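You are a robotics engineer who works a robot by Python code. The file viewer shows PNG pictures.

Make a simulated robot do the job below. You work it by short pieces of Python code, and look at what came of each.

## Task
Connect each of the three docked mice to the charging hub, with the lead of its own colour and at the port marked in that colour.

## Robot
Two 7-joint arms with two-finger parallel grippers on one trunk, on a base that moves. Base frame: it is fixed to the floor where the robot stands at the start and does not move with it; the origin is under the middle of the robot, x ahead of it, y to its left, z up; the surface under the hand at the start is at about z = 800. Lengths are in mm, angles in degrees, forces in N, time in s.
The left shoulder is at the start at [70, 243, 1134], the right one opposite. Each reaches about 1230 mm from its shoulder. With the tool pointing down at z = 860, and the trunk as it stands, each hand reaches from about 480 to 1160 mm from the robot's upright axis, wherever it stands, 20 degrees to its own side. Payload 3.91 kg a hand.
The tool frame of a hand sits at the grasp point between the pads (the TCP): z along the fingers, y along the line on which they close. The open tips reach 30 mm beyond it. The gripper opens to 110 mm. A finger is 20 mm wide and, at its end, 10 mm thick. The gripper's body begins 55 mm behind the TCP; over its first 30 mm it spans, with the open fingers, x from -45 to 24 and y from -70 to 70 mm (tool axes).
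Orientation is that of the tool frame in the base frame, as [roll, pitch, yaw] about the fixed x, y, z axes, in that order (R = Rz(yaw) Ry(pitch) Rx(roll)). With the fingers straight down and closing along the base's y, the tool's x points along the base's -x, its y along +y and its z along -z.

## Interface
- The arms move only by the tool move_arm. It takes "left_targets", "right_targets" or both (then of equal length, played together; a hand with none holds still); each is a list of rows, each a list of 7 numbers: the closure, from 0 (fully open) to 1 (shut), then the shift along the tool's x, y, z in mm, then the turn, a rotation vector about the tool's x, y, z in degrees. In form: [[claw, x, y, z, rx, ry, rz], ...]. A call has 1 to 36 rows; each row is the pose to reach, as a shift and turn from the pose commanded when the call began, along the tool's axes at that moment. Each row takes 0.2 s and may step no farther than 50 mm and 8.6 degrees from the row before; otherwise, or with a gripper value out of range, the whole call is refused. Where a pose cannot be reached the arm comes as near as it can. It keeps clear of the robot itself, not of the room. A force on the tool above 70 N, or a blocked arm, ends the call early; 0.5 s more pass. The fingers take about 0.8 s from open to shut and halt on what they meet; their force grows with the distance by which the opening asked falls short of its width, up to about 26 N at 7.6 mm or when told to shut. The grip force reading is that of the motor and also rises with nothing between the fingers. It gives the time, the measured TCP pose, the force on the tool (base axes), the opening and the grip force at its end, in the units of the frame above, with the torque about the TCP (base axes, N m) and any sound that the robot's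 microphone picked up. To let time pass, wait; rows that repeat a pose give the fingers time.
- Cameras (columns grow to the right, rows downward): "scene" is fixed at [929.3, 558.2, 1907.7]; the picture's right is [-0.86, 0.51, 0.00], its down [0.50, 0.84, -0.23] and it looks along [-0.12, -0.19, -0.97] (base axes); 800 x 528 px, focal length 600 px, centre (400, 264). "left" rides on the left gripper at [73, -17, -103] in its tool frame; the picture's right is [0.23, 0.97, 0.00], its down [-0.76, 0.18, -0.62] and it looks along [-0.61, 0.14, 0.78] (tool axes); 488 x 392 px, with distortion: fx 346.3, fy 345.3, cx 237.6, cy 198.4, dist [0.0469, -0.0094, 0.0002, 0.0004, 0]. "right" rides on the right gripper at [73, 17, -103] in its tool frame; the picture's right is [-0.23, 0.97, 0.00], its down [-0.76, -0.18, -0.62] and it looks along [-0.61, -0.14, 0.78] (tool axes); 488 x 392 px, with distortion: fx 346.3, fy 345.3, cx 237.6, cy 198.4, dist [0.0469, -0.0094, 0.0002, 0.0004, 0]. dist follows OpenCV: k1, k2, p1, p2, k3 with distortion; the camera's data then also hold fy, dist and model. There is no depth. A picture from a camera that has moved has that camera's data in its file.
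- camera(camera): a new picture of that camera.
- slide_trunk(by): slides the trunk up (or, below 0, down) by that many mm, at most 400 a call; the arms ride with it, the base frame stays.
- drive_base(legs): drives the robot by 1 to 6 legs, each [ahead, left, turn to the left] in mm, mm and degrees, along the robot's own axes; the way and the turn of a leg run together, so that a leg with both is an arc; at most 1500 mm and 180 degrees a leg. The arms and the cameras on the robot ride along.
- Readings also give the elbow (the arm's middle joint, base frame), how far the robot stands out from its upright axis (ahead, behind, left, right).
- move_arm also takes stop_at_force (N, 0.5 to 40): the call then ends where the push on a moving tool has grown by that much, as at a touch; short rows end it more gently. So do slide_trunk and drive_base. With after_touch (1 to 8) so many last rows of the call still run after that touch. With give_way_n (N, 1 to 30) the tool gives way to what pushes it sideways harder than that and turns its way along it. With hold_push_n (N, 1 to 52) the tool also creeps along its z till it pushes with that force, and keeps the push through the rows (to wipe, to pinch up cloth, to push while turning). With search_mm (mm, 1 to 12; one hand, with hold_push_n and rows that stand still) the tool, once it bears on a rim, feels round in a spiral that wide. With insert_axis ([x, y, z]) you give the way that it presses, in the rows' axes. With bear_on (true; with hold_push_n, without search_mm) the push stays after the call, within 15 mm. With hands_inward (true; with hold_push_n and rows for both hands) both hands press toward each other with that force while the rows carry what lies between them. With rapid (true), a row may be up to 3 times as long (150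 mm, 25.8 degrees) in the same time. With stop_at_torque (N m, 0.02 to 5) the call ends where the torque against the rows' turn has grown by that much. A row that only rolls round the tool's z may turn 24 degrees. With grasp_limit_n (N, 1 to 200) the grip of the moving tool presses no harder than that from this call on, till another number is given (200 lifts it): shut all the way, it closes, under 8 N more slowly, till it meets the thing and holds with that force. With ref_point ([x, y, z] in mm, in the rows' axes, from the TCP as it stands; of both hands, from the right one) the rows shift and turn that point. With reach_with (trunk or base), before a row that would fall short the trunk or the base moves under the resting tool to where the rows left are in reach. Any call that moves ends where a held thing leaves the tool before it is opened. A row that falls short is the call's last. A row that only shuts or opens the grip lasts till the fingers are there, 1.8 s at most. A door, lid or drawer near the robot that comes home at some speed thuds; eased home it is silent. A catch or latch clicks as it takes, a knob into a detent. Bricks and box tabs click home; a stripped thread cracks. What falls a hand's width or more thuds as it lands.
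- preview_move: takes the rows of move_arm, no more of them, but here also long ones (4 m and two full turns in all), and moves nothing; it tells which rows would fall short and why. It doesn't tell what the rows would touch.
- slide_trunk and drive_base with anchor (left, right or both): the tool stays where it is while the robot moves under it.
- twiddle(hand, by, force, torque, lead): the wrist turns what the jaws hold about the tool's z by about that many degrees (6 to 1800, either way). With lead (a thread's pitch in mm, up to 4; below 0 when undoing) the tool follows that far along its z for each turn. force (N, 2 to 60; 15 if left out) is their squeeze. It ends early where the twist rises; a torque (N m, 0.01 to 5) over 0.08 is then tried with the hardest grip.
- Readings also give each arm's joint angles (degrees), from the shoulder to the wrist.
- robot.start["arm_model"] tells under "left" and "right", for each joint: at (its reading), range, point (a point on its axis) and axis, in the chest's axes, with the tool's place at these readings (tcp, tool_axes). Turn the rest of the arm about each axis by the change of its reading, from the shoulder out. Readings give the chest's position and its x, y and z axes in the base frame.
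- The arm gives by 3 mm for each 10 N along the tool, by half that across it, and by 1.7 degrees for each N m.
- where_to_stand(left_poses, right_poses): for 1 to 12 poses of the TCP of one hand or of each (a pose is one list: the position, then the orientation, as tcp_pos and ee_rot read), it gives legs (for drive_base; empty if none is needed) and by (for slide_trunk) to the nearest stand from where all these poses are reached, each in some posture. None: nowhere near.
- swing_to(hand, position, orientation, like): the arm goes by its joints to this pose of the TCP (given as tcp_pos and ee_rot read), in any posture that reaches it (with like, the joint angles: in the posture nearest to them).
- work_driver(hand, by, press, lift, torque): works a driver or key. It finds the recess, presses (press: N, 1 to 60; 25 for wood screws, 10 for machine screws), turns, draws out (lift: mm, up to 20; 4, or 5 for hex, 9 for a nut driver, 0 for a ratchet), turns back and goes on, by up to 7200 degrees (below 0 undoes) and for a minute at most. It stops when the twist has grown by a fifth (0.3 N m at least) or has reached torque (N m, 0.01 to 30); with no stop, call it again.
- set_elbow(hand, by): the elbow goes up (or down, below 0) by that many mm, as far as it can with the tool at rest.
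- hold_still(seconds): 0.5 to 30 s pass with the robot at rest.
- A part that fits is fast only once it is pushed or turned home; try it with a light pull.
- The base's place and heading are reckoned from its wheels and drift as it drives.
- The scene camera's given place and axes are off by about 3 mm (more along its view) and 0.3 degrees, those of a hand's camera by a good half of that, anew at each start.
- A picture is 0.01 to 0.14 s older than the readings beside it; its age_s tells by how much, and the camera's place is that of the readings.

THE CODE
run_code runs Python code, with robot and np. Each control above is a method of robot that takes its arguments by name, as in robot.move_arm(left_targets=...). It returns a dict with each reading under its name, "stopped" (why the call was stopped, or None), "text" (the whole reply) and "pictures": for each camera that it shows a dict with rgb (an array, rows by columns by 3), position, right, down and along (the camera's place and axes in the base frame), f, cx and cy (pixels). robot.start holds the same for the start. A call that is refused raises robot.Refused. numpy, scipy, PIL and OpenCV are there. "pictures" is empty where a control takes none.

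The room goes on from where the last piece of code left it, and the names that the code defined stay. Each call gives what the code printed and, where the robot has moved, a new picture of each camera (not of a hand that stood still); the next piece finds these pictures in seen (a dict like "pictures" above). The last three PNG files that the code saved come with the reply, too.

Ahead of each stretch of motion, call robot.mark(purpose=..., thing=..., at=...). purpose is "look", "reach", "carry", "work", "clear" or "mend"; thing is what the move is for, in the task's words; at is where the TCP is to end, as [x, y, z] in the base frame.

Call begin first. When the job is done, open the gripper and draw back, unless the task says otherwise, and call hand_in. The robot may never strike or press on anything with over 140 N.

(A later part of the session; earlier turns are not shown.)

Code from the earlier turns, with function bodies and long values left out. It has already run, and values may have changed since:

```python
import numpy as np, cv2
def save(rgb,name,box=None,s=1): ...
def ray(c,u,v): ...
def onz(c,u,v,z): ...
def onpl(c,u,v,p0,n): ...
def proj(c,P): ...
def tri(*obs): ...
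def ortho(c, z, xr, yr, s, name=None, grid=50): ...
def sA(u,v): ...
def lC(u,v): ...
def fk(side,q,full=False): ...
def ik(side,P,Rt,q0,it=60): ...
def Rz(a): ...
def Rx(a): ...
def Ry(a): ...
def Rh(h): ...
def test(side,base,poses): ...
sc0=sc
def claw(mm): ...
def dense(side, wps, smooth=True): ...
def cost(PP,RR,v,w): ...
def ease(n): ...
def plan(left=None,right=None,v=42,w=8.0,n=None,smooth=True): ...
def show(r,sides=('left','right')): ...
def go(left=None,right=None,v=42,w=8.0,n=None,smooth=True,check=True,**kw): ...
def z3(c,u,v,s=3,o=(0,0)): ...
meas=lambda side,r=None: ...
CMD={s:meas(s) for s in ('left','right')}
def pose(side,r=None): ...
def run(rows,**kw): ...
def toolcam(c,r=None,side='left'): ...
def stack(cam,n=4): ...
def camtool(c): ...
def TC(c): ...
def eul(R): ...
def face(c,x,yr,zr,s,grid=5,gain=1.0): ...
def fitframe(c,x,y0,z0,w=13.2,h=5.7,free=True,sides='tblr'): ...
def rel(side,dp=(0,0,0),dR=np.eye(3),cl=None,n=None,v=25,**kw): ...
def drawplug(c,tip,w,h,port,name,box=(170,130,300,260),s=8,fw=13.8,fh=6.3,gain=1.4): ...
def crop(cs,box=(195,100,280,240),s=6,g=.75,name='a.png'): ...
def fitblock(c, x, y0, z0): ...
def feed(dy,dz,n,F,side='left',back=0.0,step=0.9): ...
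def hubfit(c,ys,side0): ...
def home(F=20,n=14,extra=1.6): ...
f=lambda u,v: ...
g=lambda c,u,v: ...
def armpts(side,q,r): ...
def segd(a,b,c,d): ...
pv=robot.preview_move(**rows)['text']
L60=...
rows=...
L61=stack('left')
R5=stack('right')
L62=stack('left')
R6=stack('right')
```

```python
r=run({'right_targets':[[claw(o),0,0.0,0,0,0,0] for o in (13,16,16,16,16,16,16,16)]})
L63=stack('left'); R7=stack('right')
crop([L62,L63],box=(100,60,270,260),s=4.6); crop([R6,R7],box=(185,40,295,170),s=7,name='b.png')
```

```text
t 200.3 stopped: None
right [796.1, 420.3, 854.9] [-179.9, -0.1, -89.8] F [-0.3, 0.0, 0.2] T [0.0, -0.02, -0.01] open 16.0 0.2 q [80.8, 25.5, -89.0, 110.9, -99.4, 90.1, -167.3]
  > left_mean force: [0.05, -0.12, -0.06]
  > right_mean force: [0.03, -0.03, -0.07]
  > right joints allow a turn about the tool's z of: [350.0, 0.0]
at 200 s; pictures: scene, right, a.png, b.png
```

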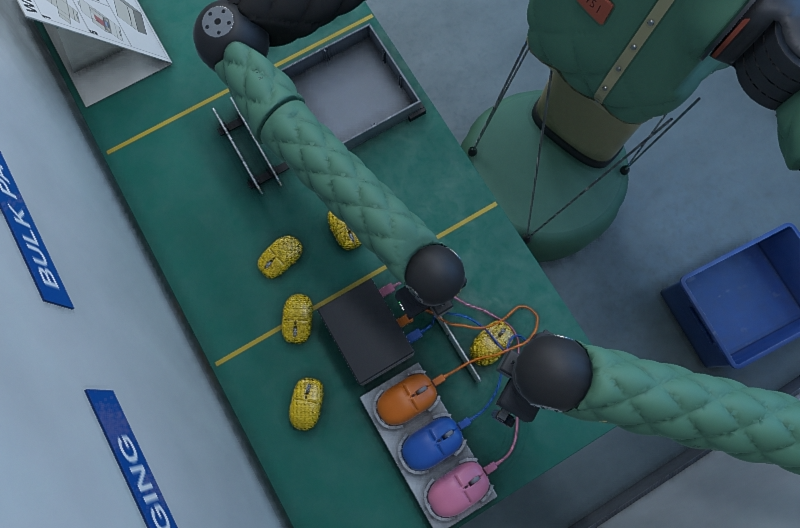

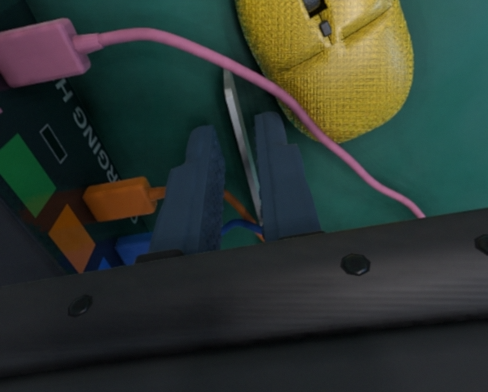

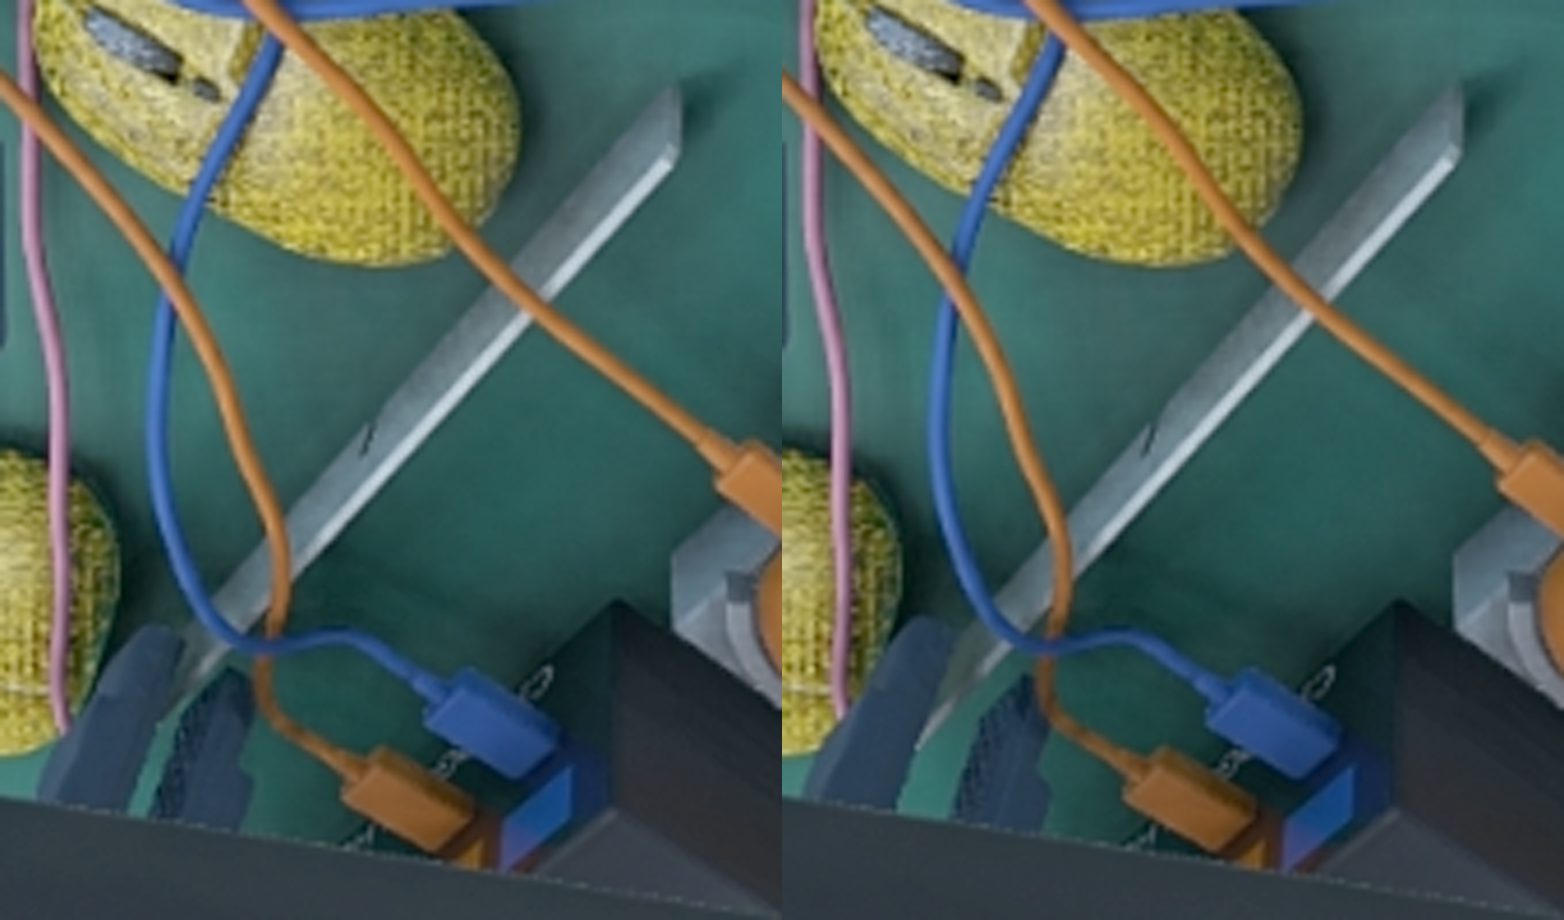

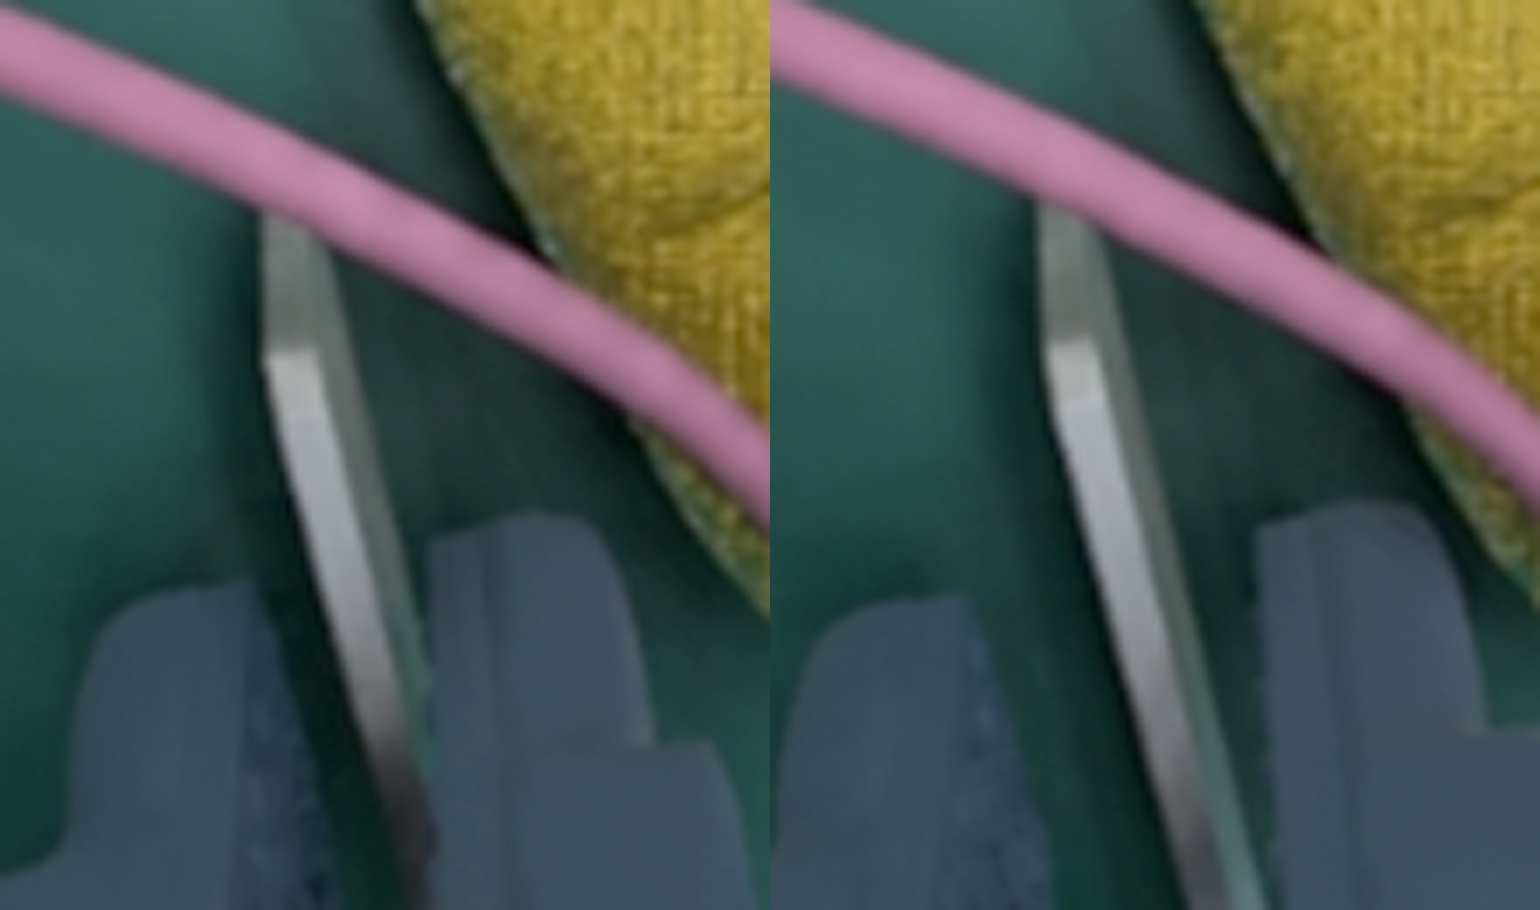

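```python
CMD['right']=meas('right')
p,Rr=CMD['right']
robot.mark(purpose="clear",thing="divider",at=[720,60,1060])
r=go(right=[(p+[0,-2,22],Rr,claw(16)),(p+[0,-6,60],Rr,claw(16))],v=12)
L64=stack('left')
rows=plan(right=[((780,330,990),Rh(80),claw(70)),((720,60,1060),Rh(45),0)],v=42)
pv=robot.preview_move(**rows)['text'];print(pv)
if 'every row' in pv: r=run(rows)
L65=stack('left')
crop([L63,L65],box=(100,60,270,260),s=4.6)
```

```text
t 202.2 stopped: None
right [794.0, 414.4, 914.7] [180.0, -0.1, -89.8] F [-0.4, 0.1, 0.0] T [0.0, -0.01, 0.01] open 16.0 0.0 q [84.1, 26.2, -86.2, 112.3, -95.0, 93.0, -166.8]
  > right joints allow a turn about the tool's z of: [340.0, 0.0]
every row is in reach
t 205.5 stopped: None
right [721.8, 59.8, 1059.2] [179.7, 0.2, -135.0] F [0.2, -0.1, -1.0] T [0.0, -0.02, -0.01] open 109.8 0.1 q [92.6, 68.0, -74.6, 141.7, -75.6, 99.7, -132.4]
  > right joints allow a turn about the tool's z of: [300.0, -40.0]
at 205 s; pictures: scene, right, a.png
```

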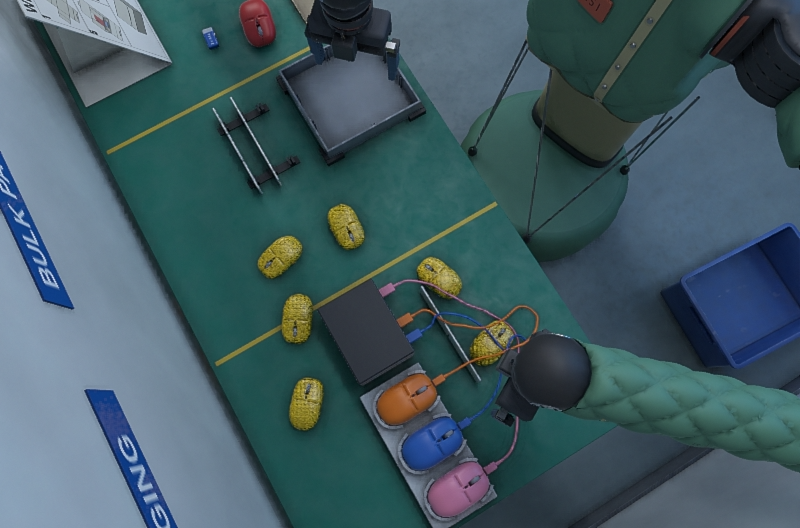

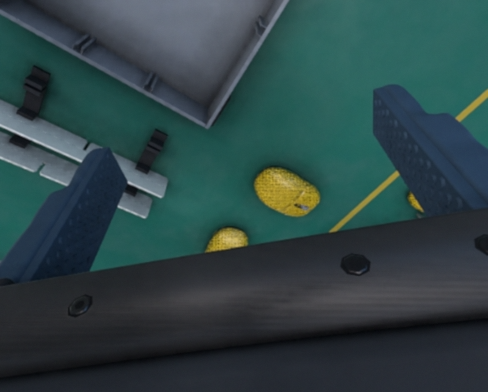

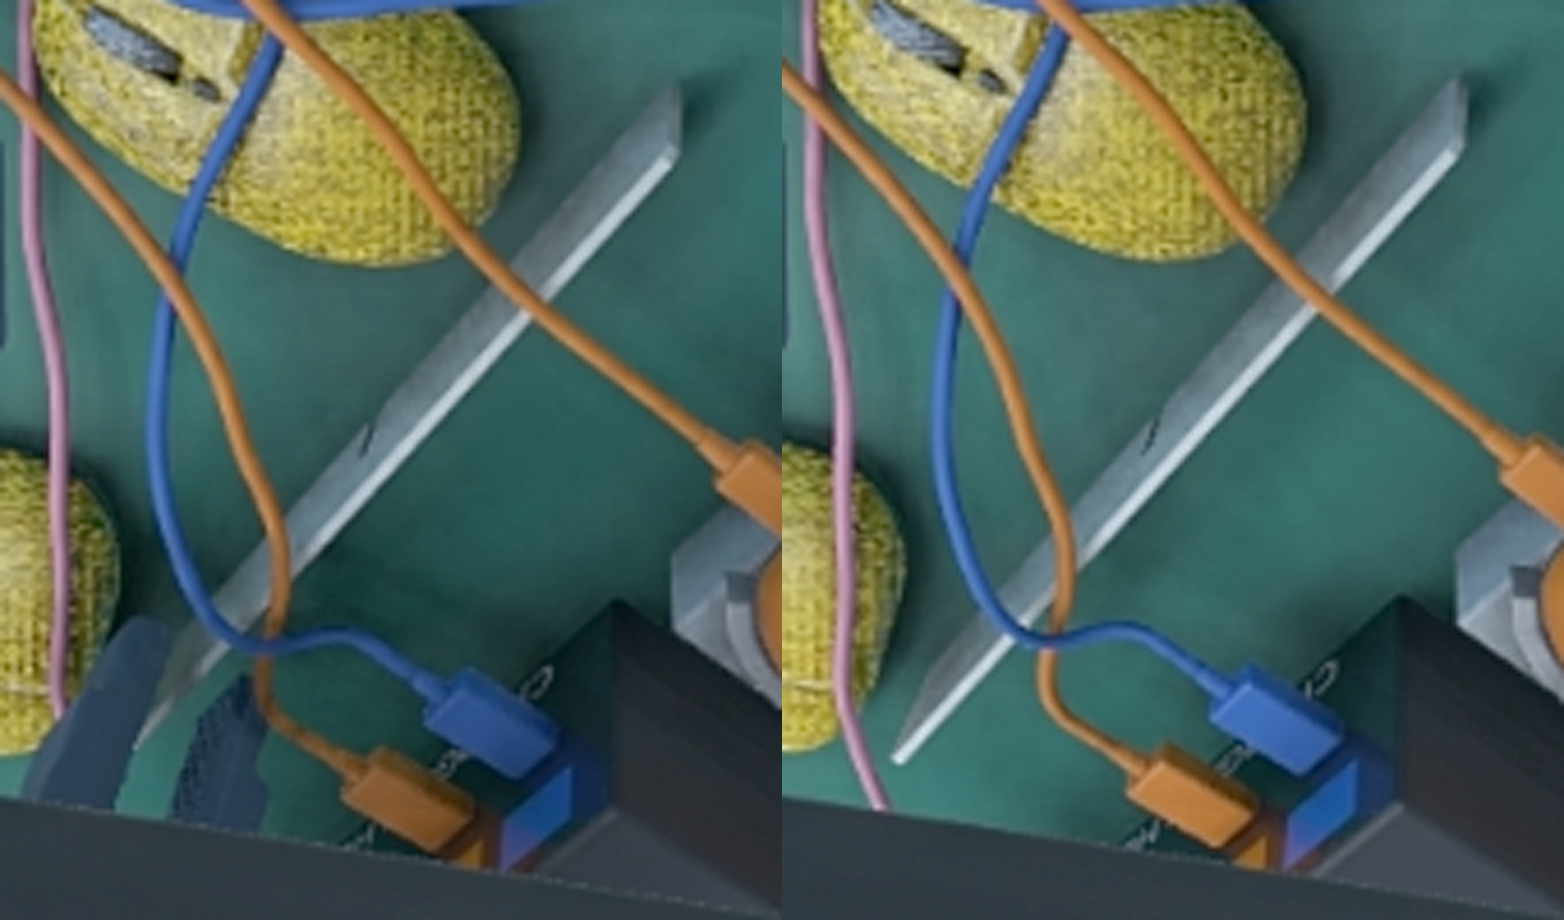

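```python
r = robot.hold_still(seconds=10)
print(r["text"][:1200])
from PIL import Image
a = robot.camera(camera="scene")["pictures"]["scene"]["rgb"]
b = robot.camera(camera="left")["pictures"]["left"]["rgb"]
s0 = sc0["rgb"] if isinstance(sc0, dict) else sc0
l0 = L65["rgb"] if isinstance(L65, dict) else L65
s0=np.clip(np.asarray(s0),0,255).astype(np.uint8); l0=np.clip(np.asarray(l0),0,255).astype(np.uint8)
print(s0.shape,a.shape,l0.shape,b.shape)
Image.fromarray(np.vstack([s0,a])).resize((1200,1584),Image.LANCZOS).save("final_scene.png")
Image.fromarray(np.hstack([l0,b])).resize((1952,784),Image.LANCZOS).save("final_left.png")
```

```text
time_s: 215.5
left_tcp_pos: [763.6, 612.2, 1010.3]
left_ee_rot: [179.8, 0.0, 118.1]
left_contact_force: [-0.7, -0.4, -0.5]
left_mean force: [-0.01, 0.14, 0.08]
left_wrist_torque: [0.02, -0.01, 0.0]
left_opening: 109.9
left_grasp_force: 0.0
left_joint angles: [91.5, 55.5, -83.8, 117.1, 93.8, -96.0, -17.6]
left_elbow: [373.6, 929.0, 1149.0]
right_tcp_pos: [720.2, 59.0, 1059.5]
right_ee_rot: [179.6, 0.1, -135.2]
right_contact_force: [0.2, -0.1, 0.6]
right_mean force: [-0.05, 0.02, 0.03]
right_wrist_torque: [-0.02, -0.02, -0.03]
right_opening: 109.8
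right_grasp_force: 0.1
right_joint angles: [92.6, 68.1, -74.6, 141.7, -75.5, 99.8, -132.4]
right_elbow: [697.5, -432.2, 1156.7]
trunk travel left (down, up): [-582.0, 358.0]
robot x, y, heading: [186.4, 168.2, 17.4]
stands out: [753.0, 270.0, 751.0, 811.0]
chest position: [195.2, 173.8, 1135.3]
chest axes: [[0.9537, 0.3006, -0.0078], [-0.3006, 0.9538, 0.0004], [0.0076, 0.002, 1.0]]
(528, 800, 3) (528, 800, 3) (392, 488, 3) (392, 488, 3)
at 215 s; pictures: scene, final_scene.png, final_left.png
```

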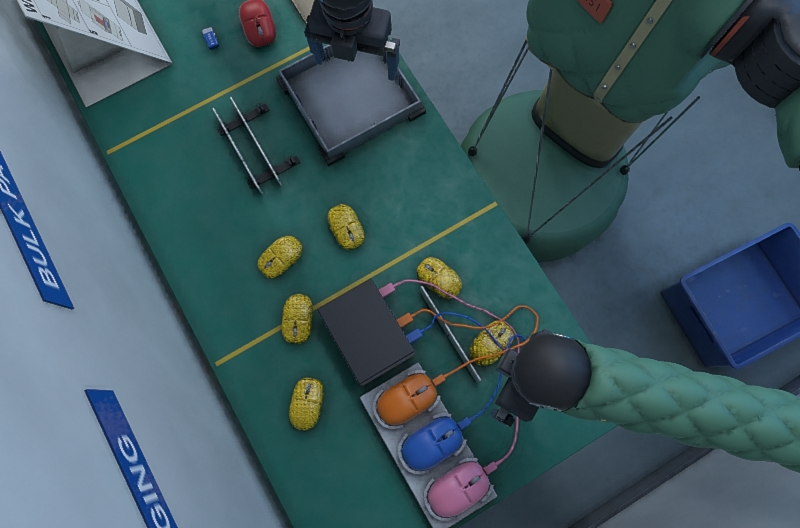

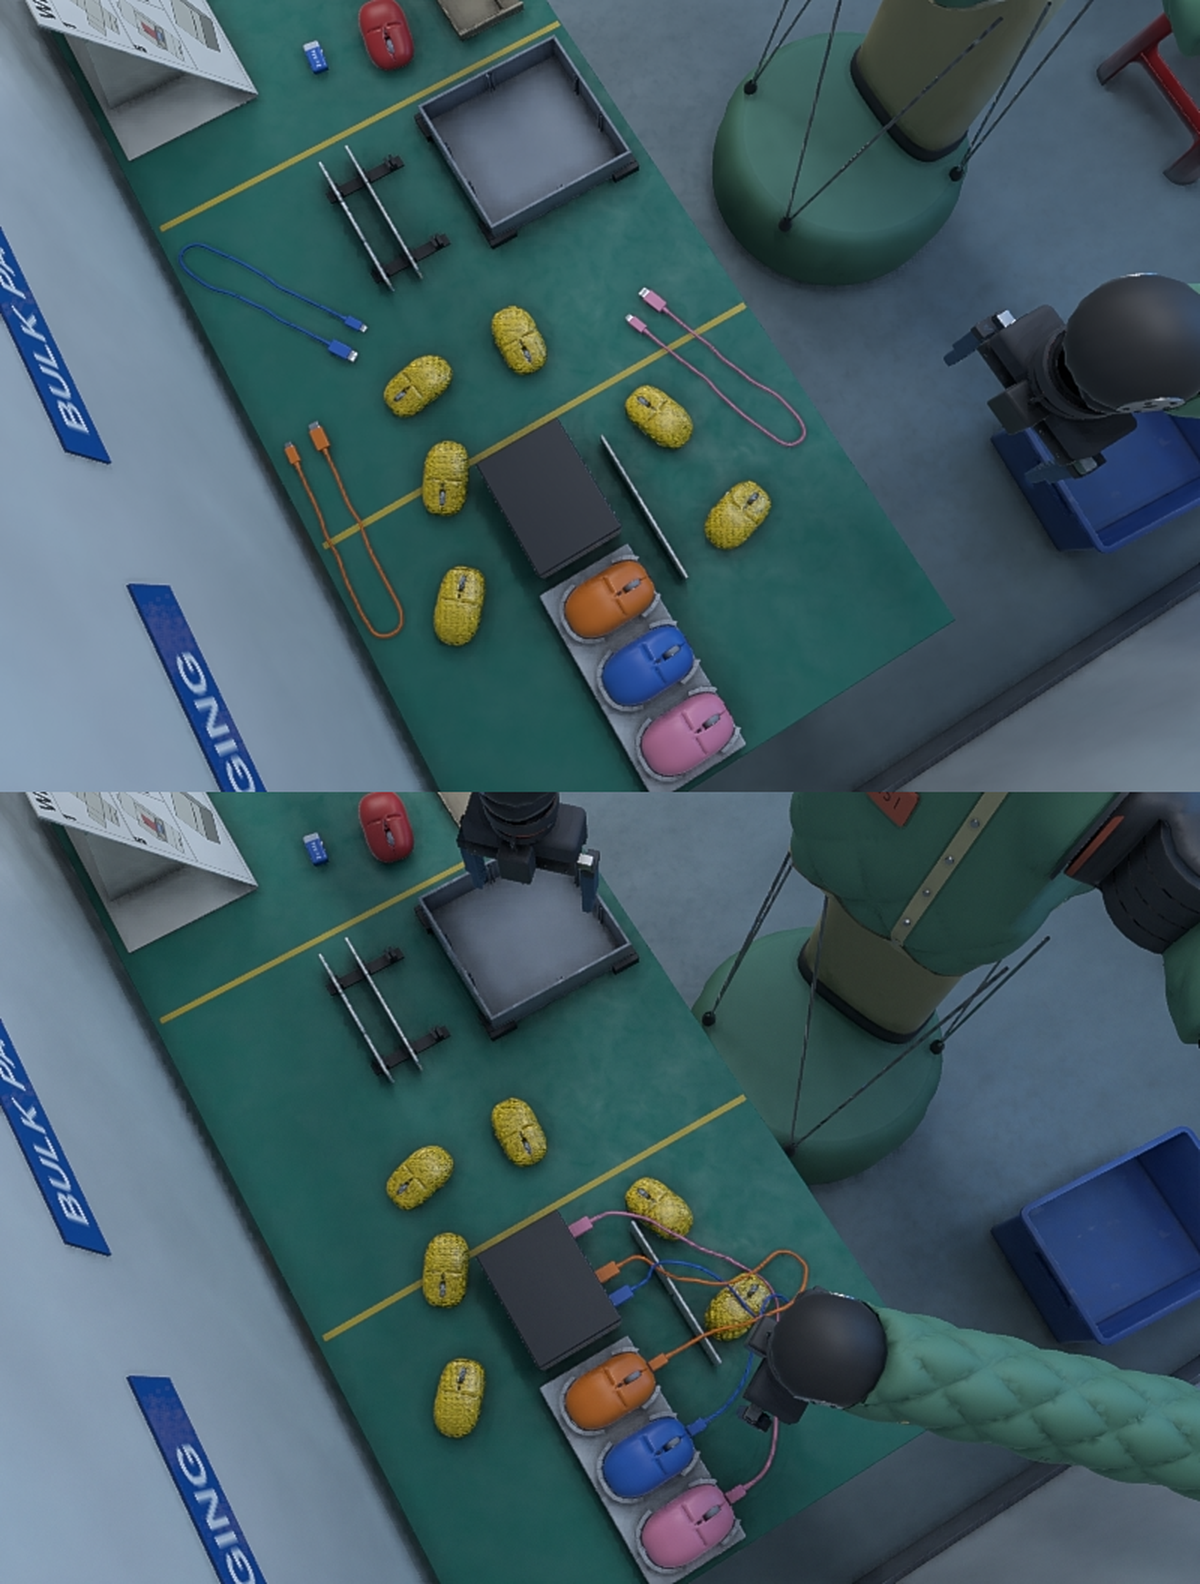

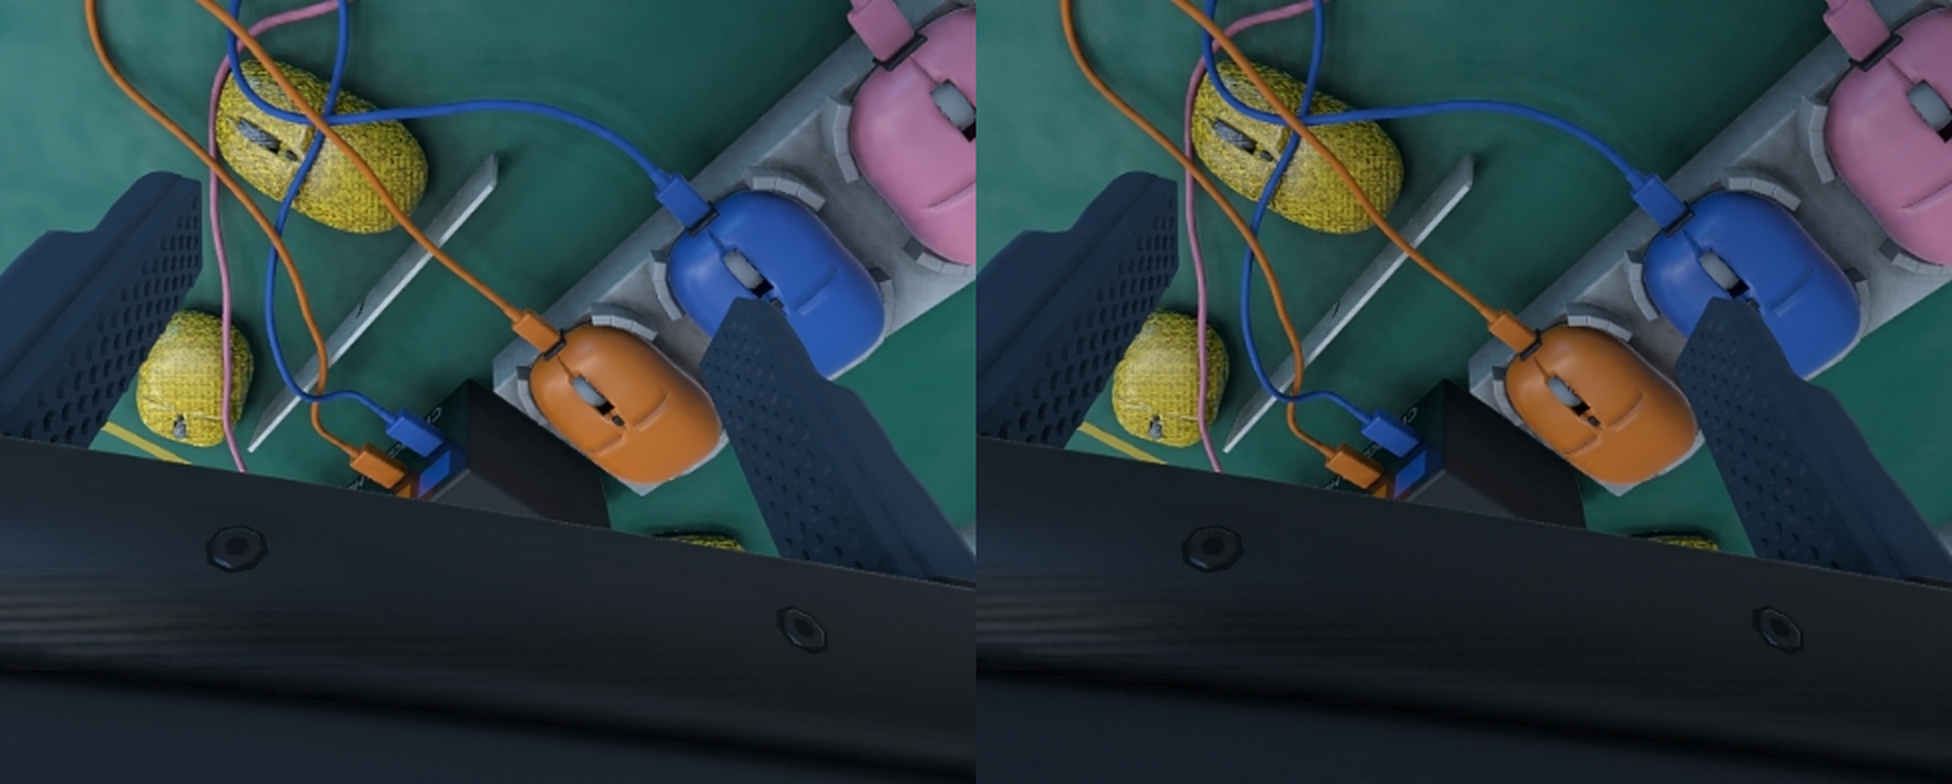

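Request:
hand_in()

```text
Handed in.
```

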